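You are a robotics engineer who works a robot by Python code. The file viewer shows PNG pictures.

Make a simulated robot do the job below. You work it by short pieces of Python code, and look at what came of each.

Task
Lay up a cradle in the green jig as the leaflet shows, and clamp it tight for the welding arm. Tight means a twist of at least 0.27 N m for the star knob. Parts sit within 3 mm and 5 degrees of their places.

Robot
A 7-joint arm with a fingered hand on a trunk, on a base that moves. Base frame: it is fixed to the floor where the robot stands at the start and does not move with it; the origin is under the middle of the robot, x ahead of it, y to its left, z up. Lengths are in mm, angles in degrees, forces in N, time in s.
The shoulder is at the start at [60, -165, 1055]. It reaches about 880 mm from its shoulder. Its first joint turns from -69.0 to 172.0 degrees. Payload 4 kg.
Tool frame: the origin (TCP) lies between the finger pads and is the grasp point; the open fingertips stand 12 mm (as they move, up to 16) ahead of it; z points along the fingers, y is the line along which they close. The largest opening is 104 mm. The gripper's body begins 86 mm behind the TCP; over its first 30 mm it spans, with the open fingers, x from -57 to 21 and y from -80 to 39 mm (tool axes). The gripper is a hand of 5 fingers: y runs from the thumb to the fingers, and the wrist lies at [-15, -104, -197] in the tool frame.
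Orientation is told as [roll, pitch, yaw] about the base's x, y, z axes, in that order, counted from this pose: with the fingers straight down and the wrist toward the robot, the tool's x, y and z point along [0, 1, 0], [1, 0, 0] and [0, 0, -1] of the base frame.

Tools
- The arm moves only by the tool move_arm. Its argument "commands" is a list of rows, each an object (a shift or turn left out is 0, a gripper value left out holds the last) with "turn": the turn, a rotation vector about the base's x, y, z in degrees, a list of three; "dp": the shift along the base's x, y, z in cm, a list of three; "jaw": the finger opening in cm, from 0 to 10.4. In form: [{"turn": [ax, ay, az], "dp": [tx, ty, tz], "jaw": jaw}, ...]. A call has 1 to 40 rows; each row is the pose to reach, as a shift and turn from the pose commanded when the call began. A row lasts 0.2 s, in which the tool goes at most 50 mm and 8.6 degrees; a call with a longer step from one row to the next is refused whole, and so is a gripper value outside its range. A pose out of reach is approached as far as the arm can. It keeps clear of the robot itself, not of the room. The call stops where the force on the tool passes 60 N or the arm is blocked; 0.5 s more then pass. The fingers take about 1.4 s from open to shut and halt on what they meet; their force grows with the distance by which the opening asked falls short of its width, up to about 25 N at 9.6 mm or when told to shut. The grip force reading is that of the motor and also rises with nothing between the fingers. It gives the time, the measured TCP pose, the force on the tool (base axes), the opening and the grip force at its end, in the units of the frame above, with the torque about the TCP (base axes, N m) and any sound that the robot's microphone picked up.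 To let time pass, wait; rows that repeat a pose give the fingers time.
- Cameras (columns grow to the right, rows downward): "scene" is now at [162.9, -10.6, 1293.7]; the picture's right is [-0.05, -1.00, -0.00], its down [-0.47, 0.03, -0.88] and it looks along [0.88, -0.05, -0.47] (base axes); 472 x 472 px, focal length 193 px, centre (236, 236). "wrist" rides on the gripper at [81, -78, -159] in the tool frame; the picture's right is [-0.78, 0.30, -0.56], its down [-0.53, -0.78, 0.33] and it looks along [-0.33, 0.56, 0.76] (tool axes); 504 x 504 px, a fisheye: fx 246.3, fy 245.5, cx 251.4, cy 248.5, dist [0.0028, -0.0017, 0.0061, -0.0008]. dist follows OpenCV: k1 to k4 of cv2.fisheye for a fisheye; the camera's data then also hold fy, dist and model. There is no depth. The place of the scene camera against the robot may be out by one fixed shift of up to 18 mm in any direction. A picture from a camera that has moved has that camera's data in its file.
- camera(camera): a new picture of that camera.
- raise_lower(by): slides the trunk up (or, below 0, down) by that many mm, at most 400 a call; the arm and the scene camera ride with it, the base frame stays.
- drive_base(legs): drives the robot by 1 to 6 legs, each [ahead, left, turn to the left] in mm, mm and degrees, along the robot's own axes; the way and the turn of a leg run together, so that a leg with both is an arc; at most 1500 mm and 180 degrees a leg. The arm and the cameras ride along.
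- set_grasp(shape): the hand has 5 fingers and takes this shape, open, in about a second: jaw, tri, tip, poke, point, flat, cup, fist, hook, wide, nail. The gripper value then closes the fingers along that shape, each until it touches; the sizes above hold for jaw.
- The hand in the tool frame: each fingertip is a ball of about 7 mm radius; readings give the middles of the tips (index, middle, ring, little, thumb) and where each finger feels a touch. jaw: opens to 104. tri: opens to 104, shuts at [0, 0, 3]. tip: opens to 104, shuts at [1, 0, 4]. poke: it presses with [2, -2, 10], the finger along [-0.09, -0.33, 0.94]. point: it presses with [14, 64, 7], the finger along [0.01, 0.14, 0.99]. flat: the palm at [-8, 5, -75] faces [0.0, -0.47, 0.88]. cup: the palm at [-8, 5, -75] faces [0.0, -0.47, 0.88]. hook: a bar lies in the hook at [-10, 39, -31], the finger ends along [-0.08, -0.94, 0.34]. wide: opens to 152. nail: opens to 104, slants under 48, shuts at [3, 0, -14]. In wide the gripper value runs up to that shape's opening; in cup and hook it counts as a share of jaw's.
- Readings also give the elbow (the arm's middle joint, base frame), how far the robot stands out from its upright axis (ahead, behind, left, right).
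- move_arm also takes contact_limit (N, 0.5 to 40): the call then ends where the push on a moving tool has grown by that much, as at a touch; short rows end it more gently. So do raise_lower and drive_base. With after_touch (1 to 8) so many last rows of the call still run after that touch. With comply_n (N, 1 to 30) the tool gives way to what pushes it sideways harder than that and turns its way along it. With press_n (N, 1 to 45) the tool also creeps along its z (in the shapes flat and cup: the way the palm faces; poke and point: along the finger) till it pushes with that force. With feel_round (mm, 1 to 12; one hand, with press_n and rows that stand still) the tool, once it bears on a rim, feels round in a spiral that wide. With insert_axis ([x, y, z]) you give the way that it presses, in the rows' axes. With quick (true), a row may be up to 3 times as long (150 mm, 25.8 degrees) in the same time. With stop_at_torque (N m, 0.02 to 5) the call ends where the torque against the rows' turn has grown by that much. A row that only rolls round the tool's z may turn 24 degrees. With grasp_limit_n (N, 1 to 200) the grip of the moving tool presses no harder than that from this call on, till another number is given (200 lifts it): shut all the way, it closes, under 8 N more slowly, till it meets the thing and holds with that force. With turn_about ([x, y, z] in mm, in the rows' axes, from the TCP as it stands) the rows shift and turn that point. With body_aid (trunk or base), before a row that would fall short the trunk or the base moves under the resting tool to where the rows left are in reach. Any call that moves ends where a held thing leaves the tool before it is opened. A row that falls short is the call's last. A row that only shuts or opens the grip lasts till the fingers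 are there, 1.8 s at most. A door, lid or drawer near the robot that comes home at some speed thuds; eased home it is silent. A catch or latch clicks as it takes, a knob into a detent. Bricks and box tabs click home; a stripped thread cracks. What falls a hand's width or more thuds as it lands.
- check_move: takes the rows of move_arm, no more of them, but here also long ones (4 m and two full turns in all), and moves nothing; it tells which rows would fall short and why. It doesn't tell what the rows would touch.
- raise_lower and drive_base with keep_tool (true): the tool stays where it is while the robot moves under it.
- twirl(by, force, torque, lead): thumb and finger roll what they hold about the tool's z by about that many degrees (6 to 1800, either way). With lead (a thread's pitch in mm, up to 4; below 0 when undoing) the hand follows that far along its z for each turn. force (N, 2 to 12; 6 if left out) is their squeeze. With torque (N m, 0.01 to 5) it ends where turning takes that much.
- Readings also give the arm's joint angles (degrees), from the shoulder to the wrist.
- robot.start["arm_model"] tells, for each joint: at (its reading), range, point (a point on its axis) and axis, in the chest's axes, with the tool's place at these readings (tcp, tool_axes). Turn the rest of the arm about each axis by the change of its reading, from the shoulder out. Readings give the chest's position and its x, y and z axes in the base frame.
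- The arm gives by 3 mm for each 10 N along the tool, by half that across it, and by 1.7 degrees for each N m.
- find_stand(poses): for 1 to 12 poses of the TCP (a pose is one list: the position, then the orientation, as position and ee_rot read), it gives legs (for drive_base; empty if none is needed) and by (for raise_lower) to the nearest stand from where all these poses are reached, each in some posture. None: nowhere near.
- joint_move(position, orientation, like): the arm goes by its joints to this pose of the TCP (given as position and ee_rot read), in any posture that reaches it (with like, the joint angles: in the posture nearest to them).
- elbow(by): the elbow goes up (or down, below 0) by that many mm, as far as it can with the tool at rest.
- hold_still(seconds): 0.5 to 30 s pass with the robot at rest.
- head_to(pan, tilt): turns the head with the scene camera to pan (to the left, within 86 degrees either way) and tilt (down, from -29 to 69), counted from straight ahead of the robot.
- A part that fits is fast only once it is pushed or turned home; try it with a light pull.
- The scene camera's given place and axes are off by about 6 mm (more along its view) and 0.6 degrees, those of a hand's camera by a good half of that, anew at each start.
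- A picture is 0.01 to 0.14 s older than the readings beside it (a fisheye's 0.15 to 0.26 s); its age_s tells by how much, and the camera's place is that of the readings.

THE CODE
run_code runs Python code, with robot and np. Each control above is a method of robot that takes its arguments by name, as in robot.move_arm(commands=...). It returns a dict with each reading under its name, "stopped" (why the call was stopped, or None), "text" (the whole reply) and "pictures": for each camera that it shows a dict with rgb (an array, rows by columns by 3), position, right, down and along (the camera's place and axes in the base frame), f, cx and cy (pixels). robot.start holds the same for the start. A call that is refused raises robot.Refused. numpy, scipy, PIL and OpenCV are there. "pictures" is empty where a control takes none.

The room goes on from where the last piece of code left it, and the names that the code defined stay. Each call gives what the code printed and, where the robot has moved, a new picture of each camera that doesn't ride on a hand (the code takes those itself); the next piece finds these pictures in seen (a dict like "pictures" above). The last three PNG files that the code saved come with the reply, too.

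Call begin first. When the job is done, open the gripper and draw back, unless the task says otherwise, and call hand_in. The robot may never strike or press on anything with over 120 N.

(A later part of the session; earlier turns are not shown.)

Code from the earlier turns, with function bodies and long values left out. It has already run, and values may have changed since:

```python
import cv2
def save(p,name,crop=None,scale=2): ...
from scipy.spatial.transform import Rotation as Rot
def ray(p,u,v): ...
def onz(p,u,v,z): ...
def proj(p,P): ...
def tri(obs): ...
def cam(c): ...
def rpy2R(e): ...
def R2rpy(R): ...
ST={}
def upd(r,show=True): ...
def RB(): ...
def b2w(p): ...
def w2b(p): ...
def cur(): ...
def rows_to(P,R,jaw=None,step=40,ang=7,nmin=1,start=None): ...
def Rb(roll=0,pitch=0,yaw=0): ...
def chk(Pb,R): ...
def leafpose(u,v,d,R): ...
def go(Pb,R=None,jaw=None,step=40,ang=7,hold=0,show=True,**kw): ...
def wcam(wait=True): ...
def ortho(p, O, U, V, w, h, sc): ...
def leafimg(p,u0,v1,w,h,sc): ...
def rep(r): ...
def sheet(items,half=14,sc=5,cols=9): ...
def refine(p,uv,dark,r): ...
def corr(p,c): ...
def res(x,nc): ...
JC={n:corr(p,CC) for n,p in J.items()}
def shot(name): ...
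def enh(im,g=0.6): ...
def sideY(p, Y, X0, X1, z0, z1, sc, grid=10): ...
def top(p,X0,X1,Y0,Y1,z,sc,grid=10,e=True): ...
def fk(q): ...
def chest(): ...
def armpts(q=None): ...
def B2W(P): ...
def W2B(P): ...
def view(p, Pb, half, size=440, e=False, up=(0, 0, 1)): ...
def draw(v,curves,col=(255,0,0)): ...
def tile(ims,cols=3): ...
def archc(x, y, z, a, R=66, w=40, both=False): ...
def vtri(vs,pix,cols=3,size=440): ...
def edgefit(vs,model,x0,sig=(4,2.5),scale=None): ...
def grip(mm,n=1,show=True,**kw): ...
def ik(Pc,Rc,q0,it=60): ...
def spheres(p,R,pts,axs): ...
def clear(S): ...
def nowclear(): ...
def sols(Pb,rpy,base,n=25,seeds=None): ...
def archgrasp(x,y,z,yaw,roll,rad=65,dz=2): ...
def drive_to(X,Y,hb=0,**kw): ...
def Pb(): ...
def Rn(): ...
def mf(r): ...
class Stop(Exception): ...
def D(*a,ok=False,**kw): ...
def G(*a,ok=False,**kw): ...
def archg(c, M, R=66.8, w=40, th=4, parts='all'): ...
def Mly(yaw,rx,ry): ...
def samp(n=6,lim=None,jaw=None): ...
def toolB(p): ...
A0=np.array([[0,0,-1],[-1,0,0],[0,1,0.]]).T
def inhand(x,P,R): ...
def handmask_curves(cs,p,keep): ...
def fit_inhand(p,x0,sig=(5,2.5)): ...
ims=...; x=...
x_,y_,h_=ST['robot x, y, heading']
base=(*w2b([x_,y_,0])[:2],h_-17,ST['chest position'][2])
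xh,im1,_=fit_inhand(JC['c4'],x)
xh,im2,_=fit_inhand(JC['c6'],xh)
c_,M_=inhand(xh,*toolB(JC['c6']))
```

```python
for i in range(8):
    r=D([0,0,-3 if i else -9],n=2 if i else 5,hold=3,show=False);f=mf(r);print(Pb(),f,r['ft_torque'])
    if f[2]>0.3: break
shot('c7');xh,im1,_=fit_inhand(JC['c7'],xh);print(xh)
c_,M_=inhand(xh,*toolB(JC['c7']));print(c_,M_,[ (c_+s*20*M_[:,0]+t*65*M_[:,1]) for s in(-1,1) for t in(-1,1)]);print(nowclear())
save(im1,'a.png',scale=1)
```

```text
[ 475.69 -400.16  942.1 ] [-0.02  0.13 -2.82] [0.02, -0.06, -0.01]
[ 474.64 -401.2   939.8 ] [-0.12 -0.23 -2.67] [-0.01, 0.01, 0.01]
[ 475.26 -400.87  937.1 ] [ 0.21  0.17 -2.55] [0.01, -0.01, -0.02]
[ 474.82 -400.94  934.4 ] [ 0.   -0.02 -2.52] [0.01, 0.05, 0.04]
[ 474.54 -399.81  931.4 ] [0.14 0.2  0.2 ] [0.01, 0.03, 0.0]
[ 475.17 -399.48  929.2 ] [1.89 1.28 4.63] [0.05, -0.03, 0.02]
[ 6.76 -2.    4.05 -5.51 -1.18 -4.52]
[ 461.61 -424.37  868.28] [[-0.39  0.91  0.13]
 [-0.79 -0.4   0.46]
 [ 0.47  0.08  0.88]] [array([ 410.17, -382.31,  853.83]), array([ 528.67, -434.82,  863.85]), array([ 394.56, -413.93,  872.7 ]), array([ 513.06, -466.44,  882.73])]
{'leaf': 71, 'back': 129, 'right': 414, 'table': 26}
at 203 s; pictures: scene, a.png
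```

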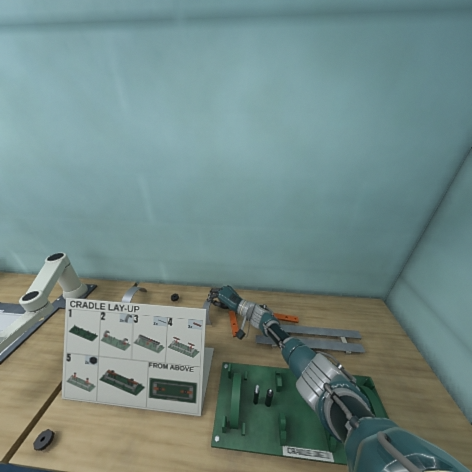

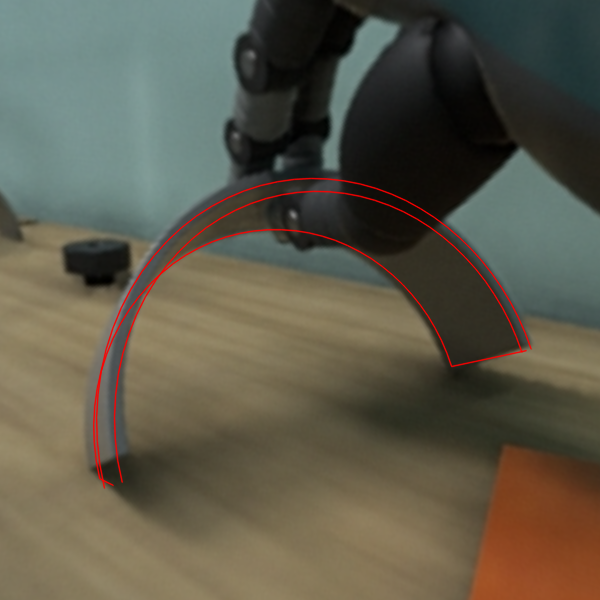

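```python
ims=[]
u_=np.array([-0.39,-0.92,0])
for i,dz in enumerate([1.5,0.3,-0.2,-0.6]):
    r=D(u_*5.5+[0,0,dz],n=3,hold=3,show=False);f=mf(r);print(Pb(),f,r['ft_torque'],r.get('touch'))
    p=shot('c8');ims.append(view(p,[465,-410,895],95)['rgb'])
    if np.linalg.norm(f)>12: break
save(tile(ims,2),'a.png',scale=1.3)
```

```text
[ 472.21 -405.37  931.5 ] [1.53 0.72 3.24] [0.07, 0.01, 0.01] [[9.5, 1.7, 4.6], [-8.1, 2.0, 3.8], None, None, [0.2, -2.3, 1.9]]
[ 471.51 -410.07  931.9 ] [0.67 0.95 3.76] [0.1, 0.06, -0.01] [[9.0, 1.2, 5.2], [-8.8, 1.3, 3.8], None, None, [-0.6, -3.6, 2.1]]
[ 469.17 -416.36  932.2 ] [0.32 0.47 4.59] [0.11, 0.03, -0.02] [[9.7, 1.9, 6.4], [-8.2, 2.1, 7.1], None, None, [0.4, -2.9, 0.8]]
[ 466.23 -420.17  931.8 ] [1.29 0.24 6.26] [0.17, 0.05, -0.01] [[9.5, 1.5, 5.2], [-6.3, 2.7, 7.9], None, None, [-0.3, -3.7, 1.8]]
at 211 s; pictures: scene, a.png
```

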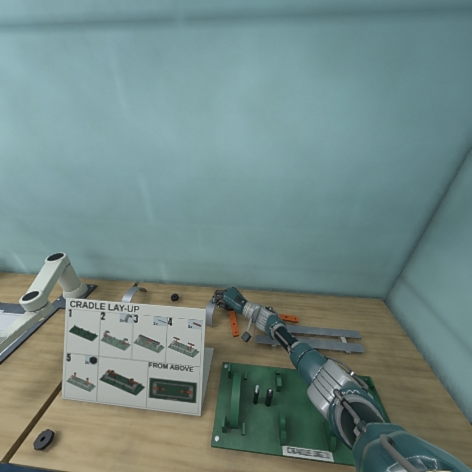

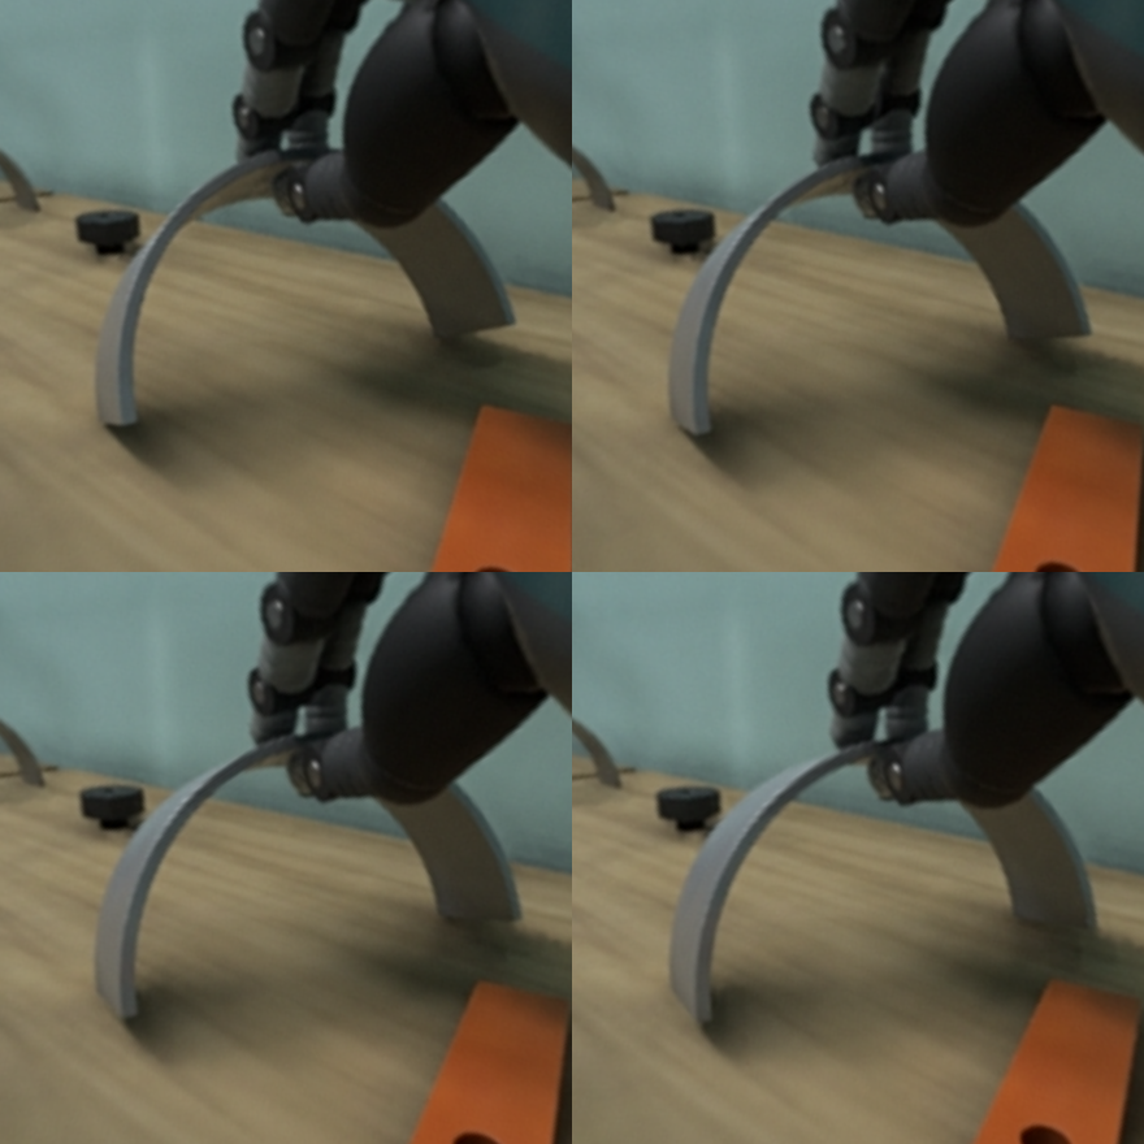

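```python
r=D(u_*5+[0,0,1],n=3,hold=3,show=False);print(Pb(),mf(r))
r=upd(robot.move_arm(commands=[{'jaw':j} for j in(.4,.8,1.2,1.8,2.4,3.0,3.4)]+[{'jaw':3.4}]),False);rep(r)
shot('c9')
D(u_*45+[0,0,4],n=8,contact_limit=3)
shot('c10')
D(u_*20+[0,0,70],n=5)
shot('c11')
save(tile([view(JC[n],[465,-410,895],95)['rgb'] for n in['c9','c10','c11']]),'a.png',scale=1)
```

```text
[ 464.42 -425.06  932.7 ] [1.31 1.67 2.99]
t 215.6 stop None | Pb [ 463.53 -424.89  933.6 ] rpy [  0.7 -56.7  64.3] F [-0.2 -0.3 -1.2] T [0.01 0.02 0.03] open 36.4 ff 0.1 elb [ 110. -759. 1082.]
    ['mean force: [0.07, 0.02, -0.34]']
t 218.7 stop None | Pb [ 446.68 -467.    933.8 ] rpy [  0.2 -56.   64.7] F [ 0.3  0.3 -0.5] T [ 0.04  0.03 -0.01] open 36.0 ff 0.1 elb [  97. -802. 1081.]
    ['mean force: [0.19, 0.0, 0.36]']
t 220.7 stop None | Pb [ 438.24 -486.07 1005.8 ] rpy [  0.2 -56.   64.6] F [0.7 0.3 0.4] T [0.01 0.01 0.03] open 36.0 ff 0.1 elb [  91. -860. 1106.]
    ['mean force: [-0.09, -0.29, 0.11]']
at 221 s; pictures: scene, a.png
```

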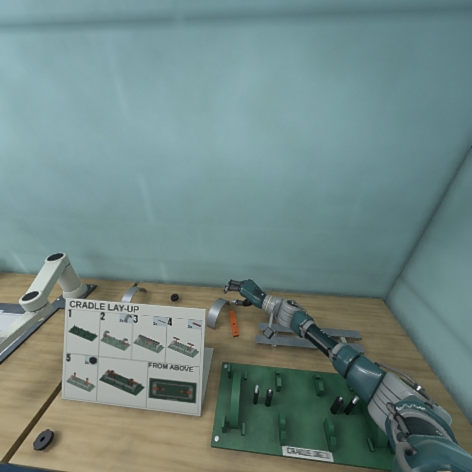

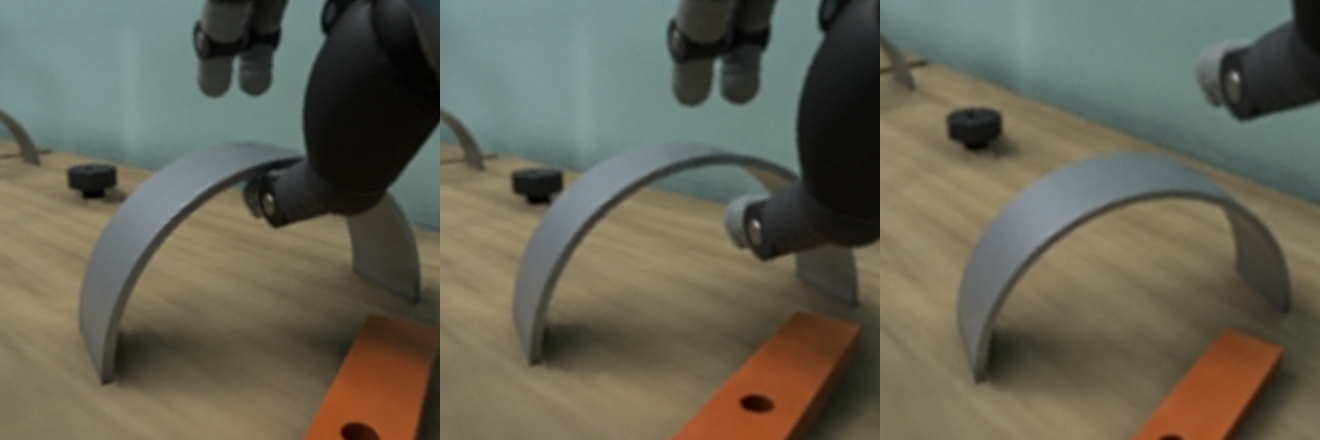

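```python
G([450,-470,1010],[0,-15,65],jaw=62);shot('d1')
G([465,-420,990],[0,0,65]);shot('d2')
vs=[view(JC[n],[465,-425,890],85) for n in ['c10','c11','d1','d2']]
ims=[draw(v,archc(464,-424,862,68,66.8,40)) for v in vs]
xa=edgefit(vs,lambda x:archc(*x,66.8,40),[464,-424,862,68],sig=(6,3,2));print(xa)
save(tile([draw(v,archc(*xa,66.8,40)) for v in vs],2),'a.png',scale=1.3)
```

```text
t 223.8 stop None | Pb [ 451.29 -469.35 1006.8 ] rpy [ -0.  -14.8  65.2] F [0.6 0.  0.5] T [-0.01  0.02 -0.01] open 60.8 ff 0.0 elb [ 218. -834. 1318.]
    ['mean force: [-0.07, -0.29, -0.36]']
    q [85.9, 55.6, -114.0, 81.0, -52.9, 13.5, 139.3] {'leaf': 79, 'back': 135, 'right': 311, 'table': 200}
t 225.7 stop None | Pb [ 464.43 -420.56  991.7 ] rpy [-0.2  0.2 64.8] F [ 0.1 -0.3  0.2] T [-0.02 -0.    0.  ] open 60.8 ff 0.1 elb [ 248. -733. 1344.]
    ['mean force: [-0.27, -0.11, -0.09]']
    q [92.1, 38.0, -124.6, 66.0, -57.1, 25.0, 155.6] {'leaf': 47, 'back': 110, 'right': 410, 'table': 196}
[ 456.57 -435.37  861.7    69.64]
at 226 s; pictures: scene, a.png
```

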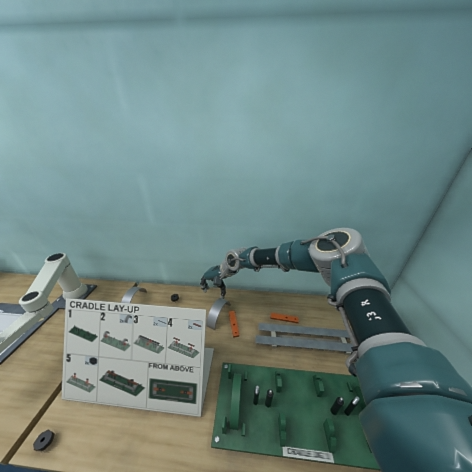

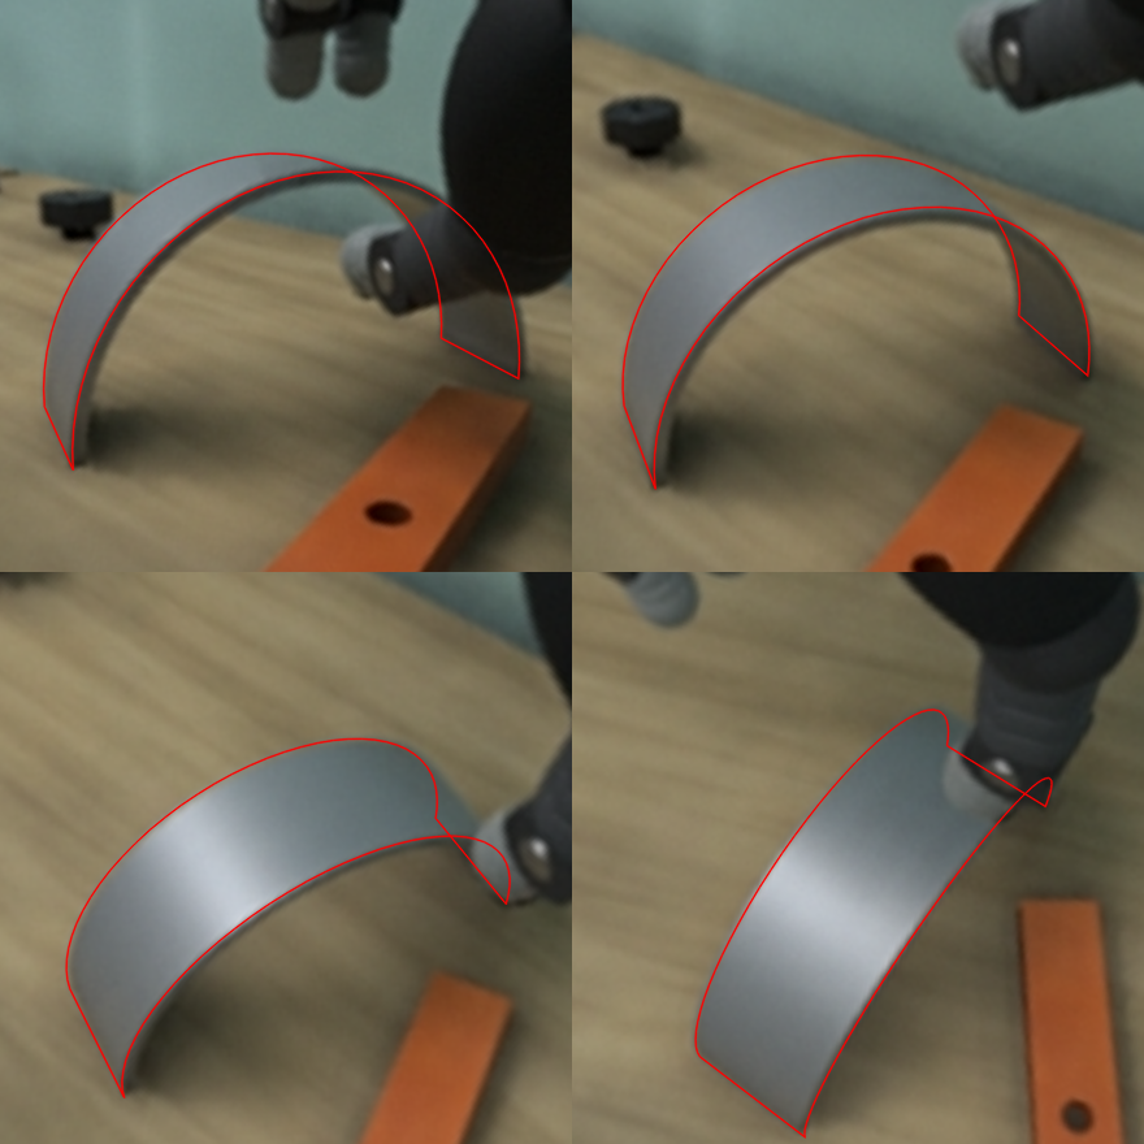

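```python
def GP(P,R=None,tol=0.8,**kw):
    r=G(P,R,q=False,**kw)
    for i in range(2):
        e=np.array(P)-Pb();er=0
        if np.linalg.norm(e)<tol: break
        kw2={k:v for k,v in kw.items() if k in('contact_limit','ok')}
        r=G(P,R,q=False,**kw2)
    return r
G([xa[0],xa[1],955],[0,0,xa[3]],jaw=56,step=15)
GP([xa[0],xa[1],925.3],[0,0,xa[3]],step=8,contact_limit=4)
print(ST['joint angles'],nowclear())
grip(44,2)
grip(0,3,grasp_limit_n=10)
samp(2)
D([0,0,7],n=3);shot('e1');samp(4)
rep(upd(robot.hold_still(seconds=4),False));samp(3);shot('e2')
save(tile([draw(view(JC[n],[xa[0],xa[1],910],80,600),archc(xa[0],xa[1],xa[2]+Pb()[2]-925.3,xa[3],66.8,40)) for n in['e1','e2']],2),'a.png',scale=1)
```

```text
t 227.5 stop None | Pb [ 457.39 -435.04  954.1 ] rpy [ 0.4 -0.2 69.8] F [ 0.4 -0.2 -0.5] T [0.01 0.03 0.01] open 56.2 ff 0.1 elb [ 243. -744. 1308.]
    ['mean force: [-0.1, -0.24, 0.04]']
    q [84.2, 40.0, -117.3, 63.0, -53.5, 27.1, 141.9] {'leaf': 49, 'back': 114, 'right': 399, 'table': 158}
t 229.9 stop None | Pb [ 455.05 -436.2   926.9 ] rpy [-0.2 -0.1 69.7] F [-0.5 -0.6 -0.2] T [ 0.03  0.02 -0.01] open 56.0 ff 0.1 elb [ 241. -740. 1292.]
    ['mean force: [0.06, -0.11, -0.18]']
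t 230.7 stop None | Pb [ 458.23 -435.71  924.6 ] rpy [-0.2 -0.1 69.7] F [-0.6 -0.9 -0.3] T [ 0.    0.01 -0.03] open 56.0 ff 0.1 elb [ 240. -735. 1288.]
    ['mean force: [-0.36, 0.33, -0.25]']
t 231.5 stop None | Pb [ 456.01 -435.45  926.1 ] rpy [ 0.4  0.1 69.8] F [ 0.1 -0.3  0.1] T [0.02 0.03 0.03] open 56.0 ff 0.0 elb [ 240. -735. 1288.]
    ['mean force: [-0.19, -0.21, -0.28]']
[80.0, 38.3, -115.5, 59.3, -52.3, 26.5, 138.7] {'leaf': 54, 'back': 115, 'right': 408, 'table': 129}
t 232.8 stop None | Pb [ 455.79 -435.49  926.1 ] rpy [ 0.4  0.2 69.8] F [-0.3 -0.9 -0.6] T [ 0.03 -0.01  0.02] open 43.2 ff 0.0 elb [ 240. -735. 1288.]
    ['mean force: [0.13, -0.08, -0.27]']
   tips [[9.2, 29.5, 3.7], [-8.7, 28.3, 3.8], [-25.0, -6.9, -56.7], [-36.9, -7.5, -62.1], [-0.3, -30.2, 2.7]]
t 234.7 stop None | Pb [ 455.65 -434.92  924.1 ] rpy [ 0.4  0.2 69.8] F [-0.1 -0.6 -1. ] T [-0.03  0.04  0.  ] open 26.1 ff 10.0 elb [ 240. -735. 1288.]
    ['mean force: [0.01, 0.11, -0.04]', 'touch: [[9.7, 24.2, -11.6], [-8.7, 27.0, -11.9], -, -, [-0.5, -14.2, 0.3]]']
   tips [[8.9, 19.0, 2.9], [-9.1, 15.6, 2.5], [-25.3, -6.1, -64.2], [-36.3, -7.2, -69.9], [-1.3, -19.2, 2.4]]
235.0 None op 24.1 ff 9.8 F [0.5, 0.3, 1.3] T [-0.04, 0.02, -0.01] [ 8.9 19.   2.9] [-8.4 15.7  2.6] [  1.1 -19.3   2.5] [[9.5, 22.6, -10.8], [-8.4, 24.8, -11.1], [-0.2, -13.9, 0.5]]
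235.3 None op 24.2 ff 9.9 F [0.5, 0.6, -0.5] T [-0.01, 0.05, -0.01] [ 8.9 19.   2.9] [-8.  14.5  2.5] [  1.1 -19.3   2.5] [[9.7, 23.3, -11.1], [-8.7, 24.9, -11.1], [-0.2, -13.4, 1.3]]
t 236.5 stop None | Pb [ 455.25 -435.53  933.  ] rpy [ 0.4  0.2 69.8] F [ 0.1 -0.6 -2.9] T [ 0.01  0.01 -0.01] open 23.8 ff 10.1 elb [ 239. -740. 1295.]
    ['mean force: [-0.01, 0.09, -2.02]', 'touch: [[10.4, 23.0, -12.3], [-8.5, 24.8, -10.9], -, -, [0.4, -14.8, -0.9]]']
237.5 None op 23.1 ff 9.4 F [-0.3, 0.5, -1.9] T [-0.03, -0.01, -0.02] [ 7.9 19.6  3.5] [-8.7 15.4  2.5] [  1.1 -18.7   2.7] [[9.8, 22.3, -12.1], [-9.1, 25.1, -11.1], [0.6, -14.7, 0.0]]
237.8 None op 23.3 ff 9.9 F [-0.3, 0.4, -3.2] T [-0.06, -0.02, 0.01] [ 7.9 19.6  3.5] [-9.1 16.1  4.5] [ -0.4 -18.5   2.3] [[9.6, 23.2, -11.9], [-10.0, 26.0, -11.5], [-0.5, -14.3, -1.2]]
238.1 None op 23.3 ff 9.5 F [0.1, -0.3, -2.3] T [-0.05, 0.02, -0.02] [ 7.9 19.6  3.5] [-9.1 16.1  4.5] [ -0.4 -18.5   2.3] [[10.4, 23.5, -12.0], [-10.4, 26.9, -10.9], [0.0, -14.4, -1.0]]
238.4 None op 23.3 ff 9.4 F [-1.1, 0.3, -2.3] T [-0.03, 0.05, -0.02] [ 7.9 19.6  3.5] [-9.1 16.1  4.5] [ -0.4 -18.5   2.3] [[9.5, 23.0, -11.8], [-9.4, 26.0, -11.3], [-0.3, -14.1, -1.1]]
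t 242.4 stop None | Pb [ 455.19 -435.41  932.8 ] rpy [ 0.4  0.2 69.8] F [ 0.1  0.4 -1.8] T [-0.02 -0.   -0.01] open 23.3 ff 10.1 elb [ 239. -740. 1295.]
    ['mean force: [0.03, 0.12, -2.75]', 'touch: [[9.6, 23.2, -12.1], [-10.4, 26.3, -10.9], -, -, [1.1, -15.1, -1.6]]']
242.7 None op 23.3 ff 10.0 F [0.2, -0.2, -2.9] T [-0.03, 0.01, -0.03] [ 7.9 19.6  3.5] [-9.1 16.1  4.5] [ -0.4 -18.5   2.3] [[10.2, 22.9, -12.3], [-9.6, 26.0, -11.4], [-0.5, -14.0, -1.0]]
243.0 None op 23.3 ff 9.8 F [-0.3, 0.4, -1.7] T [-0.03, -0.01, -0.04] [ 7.9 19.6  3.5] [-9.1 16.1  4.5] [ -0.4 -18.5   2.3] [[10.2, 22.9, -12.5], [-10.4, 26.0, -11.1], [0.6, -13.4, -1.0]]
243.3 None op 23.3 ff 10.2 F [-0.5, -0.1, -2.7] T [-0.02, -0.04, -0.02] [ 7.9 19.6  3.5] [-9.1 16.1  4.5] [ -0.4 -18.5   2.3] [[10.7, 22.8, -12.2], [-10.2, 26.3, -11.5], [-0.1, -14.0, -0.9]]
at 244 s; pictures: scene, a.png
```

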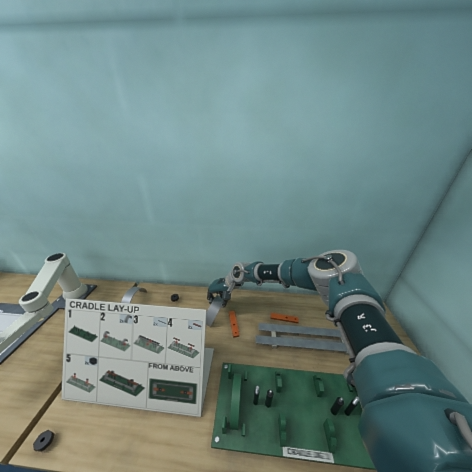

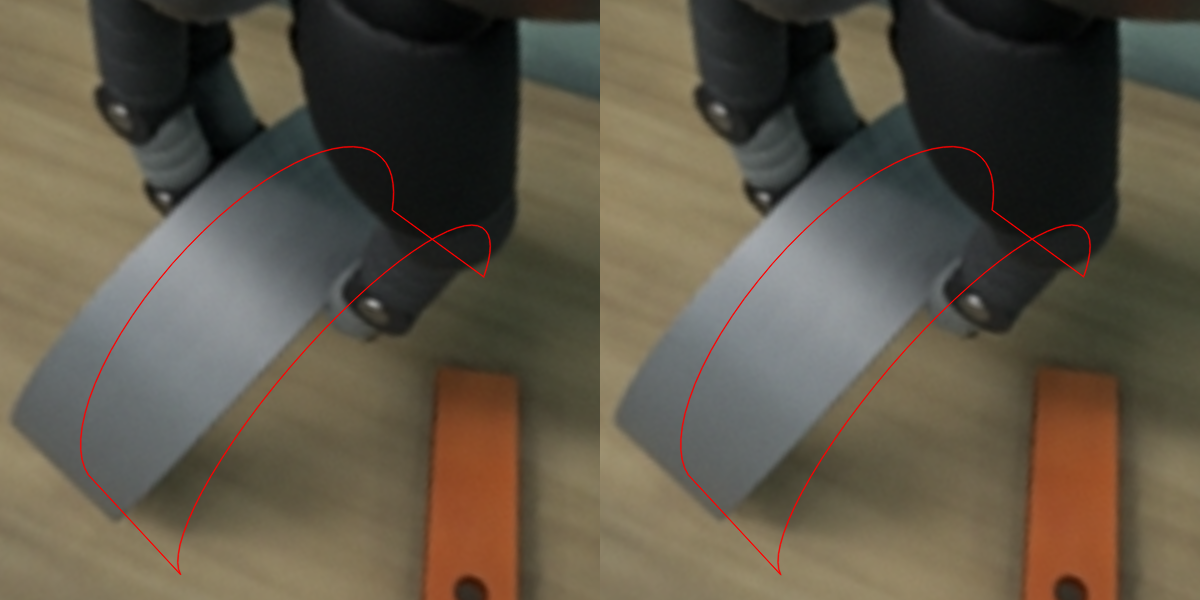

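```python
def lower_till(fz,step=1.5,nmax=10,dirn=(0,0,-1)):
    for i in range(nmax):
        r=D(np.array(dirn)*step,n=1,hold=3,show=False);f=mf(r);print('  ',Pb(),f)
        if -f@np.array(dirn)>fz: return True
    return False
def slow_open(to,frm=None,st=2.5):
    o=ST['opening'] if frm is None else frm
    js=list(np.arange(o+st,to,st))+[to,to]
    r=upd(robot.move_arm(commands=[{'jaw':float(j)/10} for j in js[:40]]),False);rep(r);return r
lower_till(-1.0,2,6)
slow_open(58)
D([0,0,45],n=5);shot('e3')
G(Pb()+[0,-50,20],[0,-10,55]);shot('e4')
vs=[view(JC[n],[xa[0],xa[1],890],85) for n in ['e3','e4']]
xa=edgefit(vs,lambda x:archc(x[0],x[1],861.7,x[2],66.8,40),xa[[0,1,3]],sig=(8,4,2));xa=np.array([xa[0],xa[1],861.7,xa[2]]);print(xa)
save(tile([draw(v,archc(*xa,66.8,40)) for v in vs],2),'a.png',scale=1.3)
```

```text
[ 454.94 -436.9   930.8 ] [ 0.2  -0.41 -2.4 ]
   [ 456.4  -435.89  927.4 ] [-0.08 -0.03 -2.91]
   [ 456.81 -435.59  926.2 ] [ 0.22 -0.08 -2.47]
   [ 456.23 -435.41  924.  ] [ 0.12 -0.18 -2.68]
   [ 455.5  -435.09  922.2 ] [-0.07  0.2  -2.72]
   [ 455.61 -434.7   919.6 ] [ 0.33  0.12 -2.44]
t 253.2 stop None | Pb [ 455.25 -435.53  919.3 ] rpy [ 0.4  0.2 69.8] F [-0.5 -0.4  0.6] T [0.03 0.03 0.  ] open 58.2 ff 0.1 elb [ 242. -734. 1286.]
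    ['mean force: [-0.11, 0.14, -0.64]']
t 255.1 stop None | Pb [ 455.02 -434.94  964.5 ] rpy [ 0.4  0.2 69.8] F [-0.1  0.  -0.4] T [0.01 0.05 0.04] open 57.9 ff 0.0 elb [ 240. -744. 1317.]
    ['mean force: [-0.05, -0.13, -0.08]']
t 257.5 stop None | Pb [ 455.03 -484.82  985.3 ] rpy [ -0.1 -10.   55.1] F [0.1 0.5 0.2] T [-0.01 -0.02  0.  ] open 57.9 ff 0.0 elb [ 229. -786. 1377.]
    ['mean force: [0.01, -0.05, -0.03]']
    q [101.9, 46.3, -144.6, 82.7, -60.8, -0.4, 169.0] {'leaf': 60, 'back': 136, 'right': 357, 'table': 182}
[ 454.77 -443.7   861.7    77.17]
at 258 s; pictures: scene, a.png
```

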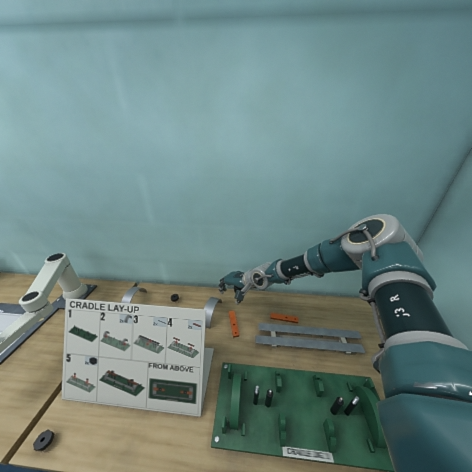

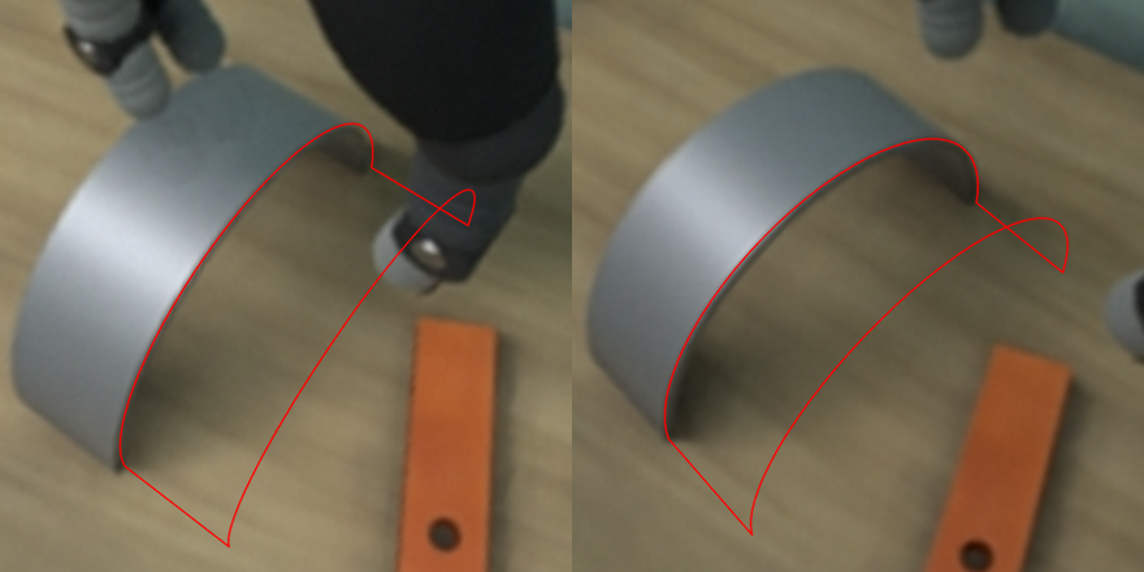

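```python
x0=np.array([454.8+40*np.cos(np.radians(77)),-443.7+40*np.sin(np.radians(77)),77])
G([460,-430,985],[0,0,75]);shot('e5')
vs=[view(JC[n],[x0[0],x0[1],890],85) for n in ['e3','e4','e5']]
xa=edgefit(vs,lambda x:archc(x[0],x[1],861.7,x[2],66.8,40),x0,sig=(4,2));xa=np.array([xa[0],xa[1],861.7,xa[2]]);print(xa)
save(tile([draw(v,archc(*xa,66.8,40)) for v in vs],3),'a.png',scale=1)
```

```text
t 260.4 stop None | Pb [ 461.26 -431.62  985.5 ] rpy [-0.1 -0.1 74.4] F [-0.1  0.8 -0.6] T [-0.02 -0.   -0.03] open 57.9 ff 0.1 elb [ 241. -744. 1319.]
    ['mean force: [0.01, -0.1, 0.09]']
    q [88.2, 40.6, -116.9, 63.4, -50.8, 32.6, 136.8] {'leaf': 61, 'back': 106, 'right': 397, 'table': 190}
[ 462.75 -404.4   861.7    77.14]
at 261 s; pictures: scene, a.png
```

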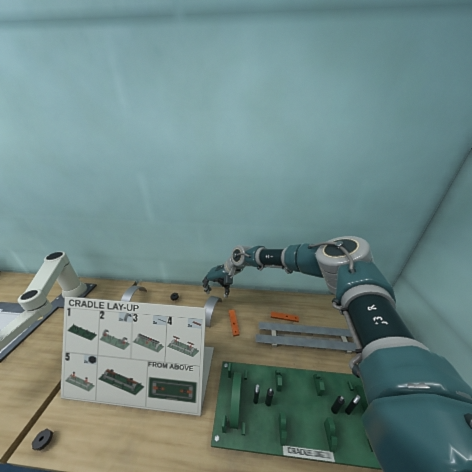

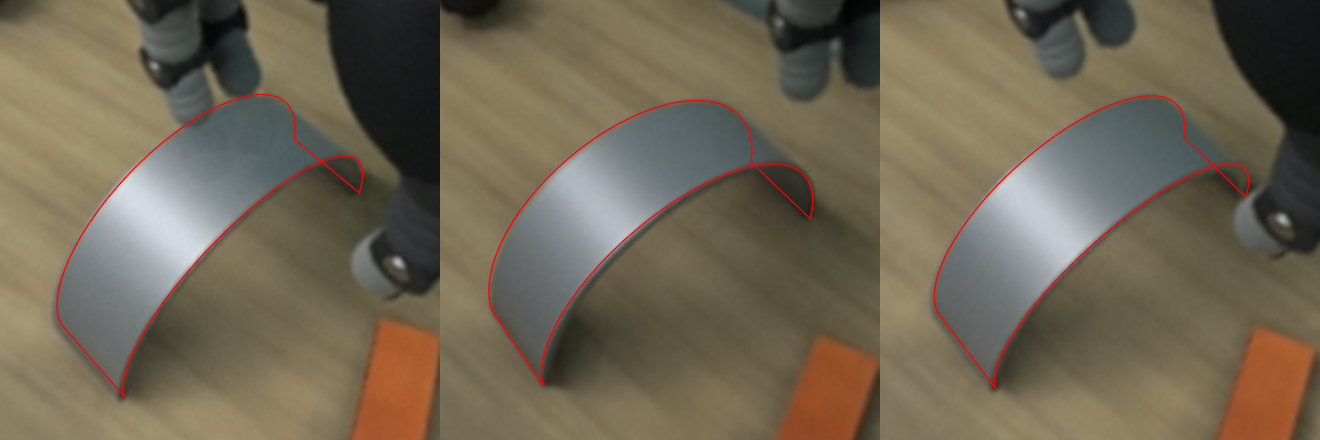

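```python
def fine(P,R=None,tol=0.6,n=5,gain=.6,**kw):
    for i in range(n):
        e=np.array(P)-Pb()
        t=np.zeros(3) if R is None else Rot.from_matrix((rpy2R(R) if len(np.shape(R))==1 else R)@Rn().T).as_rotvec(degrees=True)
        if np.abs(e).max()<tol and np.abs(t).max()<0.45: break
        D(e*gain,t*gain,hold=3,show=False,**kw)
    print('fine',i,Pb(),R2rpy(Rn()))
G([xa[0],xa[1],955],[0,0,xa[3]],jaw=56,step=15)
G([xa[0],xa[1],929],[0,0,xa[3]],step=8,contact_limit=4)
grip(45,2)
fine([xa[0],xa[1],928.7],[0,0,xa[3]])
grip(0,3,grasp_limit_n=10)
samp(2)
```

```text
t 262.0 stop None | Pb [ 462.71 -403.62  954.6 ] rpy [-0.2 -0.3 77.2] F [-0.1 -0.8 -0.3] T [-0.01 -0.03  0.03] open 56.5 ff 0.1 elb [ 238. -714. 1290.]
    ['mean force: [0.05, 0.64, -0.1]']
    q [82.2, 34.7, -112.9, 54.6, -48.2, 34.0, 130.2] {'leaf': 51, 'back': 102, 'right': 431, 'table': 158}
t 263.6 stop None | Pb [ 463.2  -405.44  929.4 ] rpy [ 0.   0.2 77.1] F [ 0.1 -0.2 -0.4] T [-0.01 -0.01  0.  ] open 56.5 ff 0.0 elb [ 238. -703. 1271.]
    ['mean force: [0.67, -0.02, 0.23]']
    q [78.6, 32.7, -111.3, 50.2, -47.1, 34.3, 127.0] {'leaf': 57, 'back': 102, 'right': 441, 'table': 133}
t 264.9 stop None | Pb [ 463.39 -405.5   929.6 ] rpy [-0.1  0.2 77.1] F [0.  0.1 0.5] T [ 0.03  0.01 -0.03] open 43.5 ff 0.1 elb [ 238. -703. 1271.]
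    ['mean force: [-0.03, 0.32, 0.09]']
   tips [[9.0, 28.5, 3.6], [-8.5, 28.8, 3.8], [-25.2, -6.8, -55.4], [-36.5, -8.3, -61.9], [-0.7, -30.0, 3.3]]
fine 4 [ 462.29 -404.33  928.6 ] [ 0.   0.3 77.2]
t 270.1 stop None | Pb [ 462.32 -404.23  928.4 ] rpy [ 0.   0.3 77.2] F [-0.4  0.1  0.8] T [ 0.   -0.03  0.03] open 37.0 ff 10.4 elb [ 239. -703. 1273.]
    ['mean force: [-0.04, 0.49, 0.07]', 'touch: [[7.4, 18.6, 4.2], [-9.4, 19.1, 3.9], -, -, [-0.3, -20.9, 3.5]]']
   tips [[7.4, 24.4, 3.3], [-8.9, 24.1, 4.1], [-25.3, -6.9, -63.0], [-36.2, -6.1, -68.1], [0.3, -25.4, 2.5]]
270.4 None op 36.7 ff 9.9 F [-0.2, 0.0, -1.3] T [0.03, -0.06, 0.02] [ 7.4 24.4  3.3] [-8.9 24.1  4.1] [  0.3 -25.4   2.5] [[7.6, 18.6, 4.1], [-9.0, 18.9, 4.5], [-0.2, -20.6, 2.1]]
270.7 None op 36.7 ff 9.2 F [0.6, 0.5, 0.3] T [0.0, -0.01, -0.04] [ 7.4 24.4  3.3] [-8.9 24.1  4.1] [  0.3 -25.4   2.5] [[7.8, 19.2, 4.3], [-9.3, 19.2, 3.5], [0.1, -21.1, 2.9]]
at 271 s; pictures: scene
```

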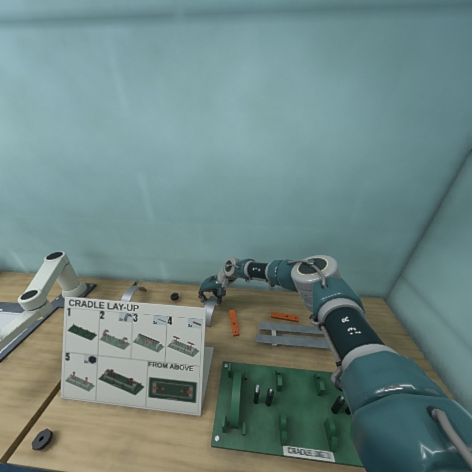

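```python
def avg(n=5):
    T=[];F=[];op=[]
    for i in range(n):
        r=upd(robot.move_arm(commands=[{'dp':[0,0,0]}]),False)
        if r['stopped']: raise Stop(r['stopped'])
        T.append([x if x else [np.nan]*3 for x in (r.get('touch') or [None]*5)]);F.append(r['fingertips']);op.append(r['opening'])
    T=np.mean(T,0);F=np.mean(F,0)
    print(r['time_s'],'op',np.mean(op).round(1),'touch',T[[0,1,4]].round(1).tolist(),'tips',F[[0,1,4]].round(1).tolist())
A1=np.array([[0,1,0],[1,0,0],[0,0,-1.]]).T  # axis, span, crown in tool frame (upright grip)
def inhand2(x,P,R):
    Mt=Rot.from_rotvec(x[3:6],degrees=True).as_matrix()@A1
    c=np.array(x[:3])-64.8*Mt[:,2]
    return P+R@c,R@Mt
def fit_in2(p,x0,sig=(3,1.5)):
    P,R=toolB(p);c,M=inhand2(x0,P,R);v=view(p,c+M[:,2]*45+M[:,1]*20,70,600,up=R@[0,1,0])
    def model(x):
        c,M=inhand2(x,P,R);t=np.linspace(0,np.pi,60);ax,sp,cr=M.T
        e=lambda s,r: c+s*20*ax+r*np.cos(t)[:,None]*sp+r*np.sin(t)[:,None]*cr
        return [e(1,66.8)[6:26],e(-1,66.8)[6:26]]
    return v,model
def hand_diff(a,b):
    A=a['rgb'].astype(float);B=b['rgb'].astype(float)
    return np.clip(128+2*(A-B),0,255).astype(np.uint8)
shot('f0');avg()
D([0,0,6],n=3);shot('f1');avg()
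for i in range(2):
    upd(robot.hold_still(seconds=5),False);avg()
shot('f2')
ims=[]
for n in['f0','f1','f2']:
    v,m=fit_in2(JC[n],[0,-1,2,0,0,0]);P_,R_=toolB(JC[n]);ims.append(draw(v,archg(*inhand2([0,-1,2,0,0,0],P_,R_),parts='top')+[c for c in m([0,-1,2,0,0,0])]))
save(np.hstack(ims),'a.png',scale=.8)
```

```text
272.8 op 36.7 touch [[8.2, 19.3, 4.1], [-8.8, 19.3, 3.9], [-0.1, -21.2, 3.0]] tips [[7.4, 24.4, 3.3], [-8.9, 24.1, 4.1], [0.3, -25.4, 2.5]]
t 273.9 stop None | Pb [ 461.4  -405.52  933.4 ] rpy [ 0.3  0.2 77.2] F [-0.2 -0.9 -2.7] T [-0.02 -0.01 -0.01] open 36.4 ff 10.0 elb [ 237. -710. 1275.]
    ['mean force: [-0.3, 0.03, -2.45]', 'touch: [[7.5, 19.1, 3.8], [-8.7, 18.8, 4.5], -, -, [0.7, -21.3, 3.1]]']
276.0 op 36.4 touch [[8.4, 18.8, 4.1], [-9.0, 18.8, 4.2], [-0.1, -21.0, 2.8]] tips [[8.5, 24.0, 3.2], [-8.9, 24.1, 4.1], [0.3, -25.4, 2.5]]
282.5 op 36.3 touch [[9.0, 19.0, 4.1], [-9.2, 18.8, 4.0], [0.2, -21.1, 3.0]] tips [[9.3, 23.5, 3.9], [-8.9, 24.1, 4.1], [0.3, -25.4, 2.5]]
289.0 op 35.9 touch [[9.0, 19.7, 4.0], [-9.3, 20.1, 4.3], [-0.2, -20.0, 3.3]] tips [[8.5, 24.2, 3.6], [-9.4, 24.8, 4.1], [-0.4, -26.5, 3.1]]
at 290 s; pictures: scene, a.png
```

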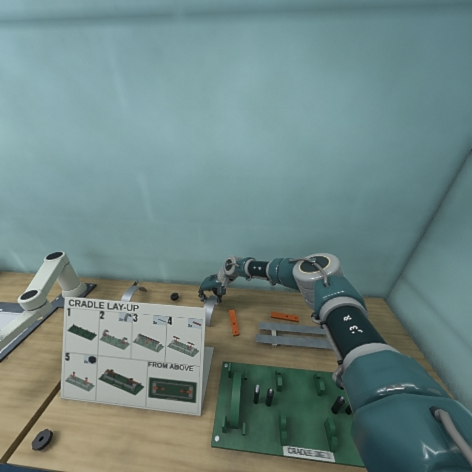

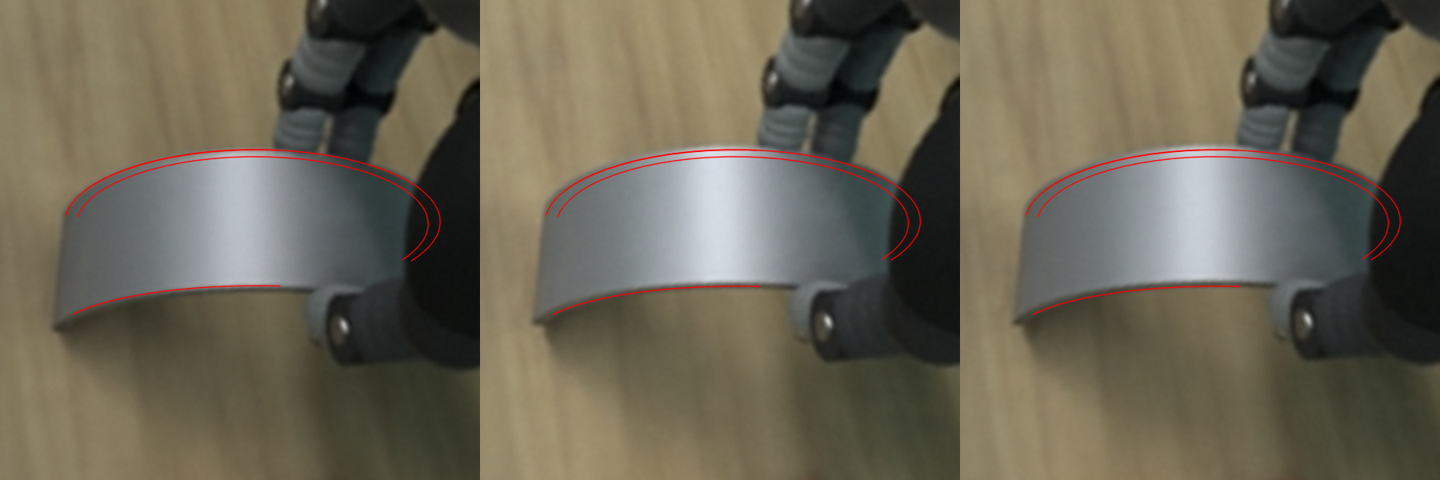

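```python
def sideX(p,X,Y0,Y1,z0,z1,sc,grid=10):
    im=enh(ortho(p,[X,Y1,z1],[0,-1,0],[0,0,-1],Y1-Y0,z1-z0,sc)).copy()
    for y in range(int(np.ceil(Y0/grid)*grid),int(Y1)+1,grid):
        u=int((Y1-y)*sc); cv2.line(im,(u,0),(u,8),(255,255,0),1); cv2.putText(im,str(-y),(u-10,20),0,0.35,(255,255,0),1)
        for z in range(int(np.ceil(z0/grid)*grid),int(z1)+1,grid): cv2.circle(im,(u,int((z1-z)*sc)),1,(255,0,255),-1)
    for z in range(int(np.ceil(z0/grid)*grid),int(z1)+1,grid):
        v=int((z1-z)*sc); cv2.putText(im,str(z),(2,v+4),0,0.35,(255,255,0),1)
    return im
def box(x0,x1,y0,y1,z0,z1):
    c=np.array([[x0,y0],[x1,y0],[x1,y1],[x0,y1],[x0,y0]],float)
    return [np.c_[c,np.full(5,z0)],np.c_[c,np.full(5,z1)]]+[np.array([[*p,z0],[*p,z1]]) for p in c[:4]]
save(tile([top(JC[n],80,250,-575,-490,872,5) for n in['j1','j8','j6']]),'a.png',scale=1)
save(tile([top(JC[n],80,250,-947,-862,872,5) for n in['j2','j3','j4']]),'b.png',scale=1)
save(tile([sideX(JC[n],219,-575,-490,865,940,5) for n in['j1','j7','j9']]+[sideX(JC[n],219,-947,-862,865,940,5) for n in['j3','j8','j4']]),'c.png',scale=1)
```

```text
at 290 s; pictures: a.png, b.png, c.png
```

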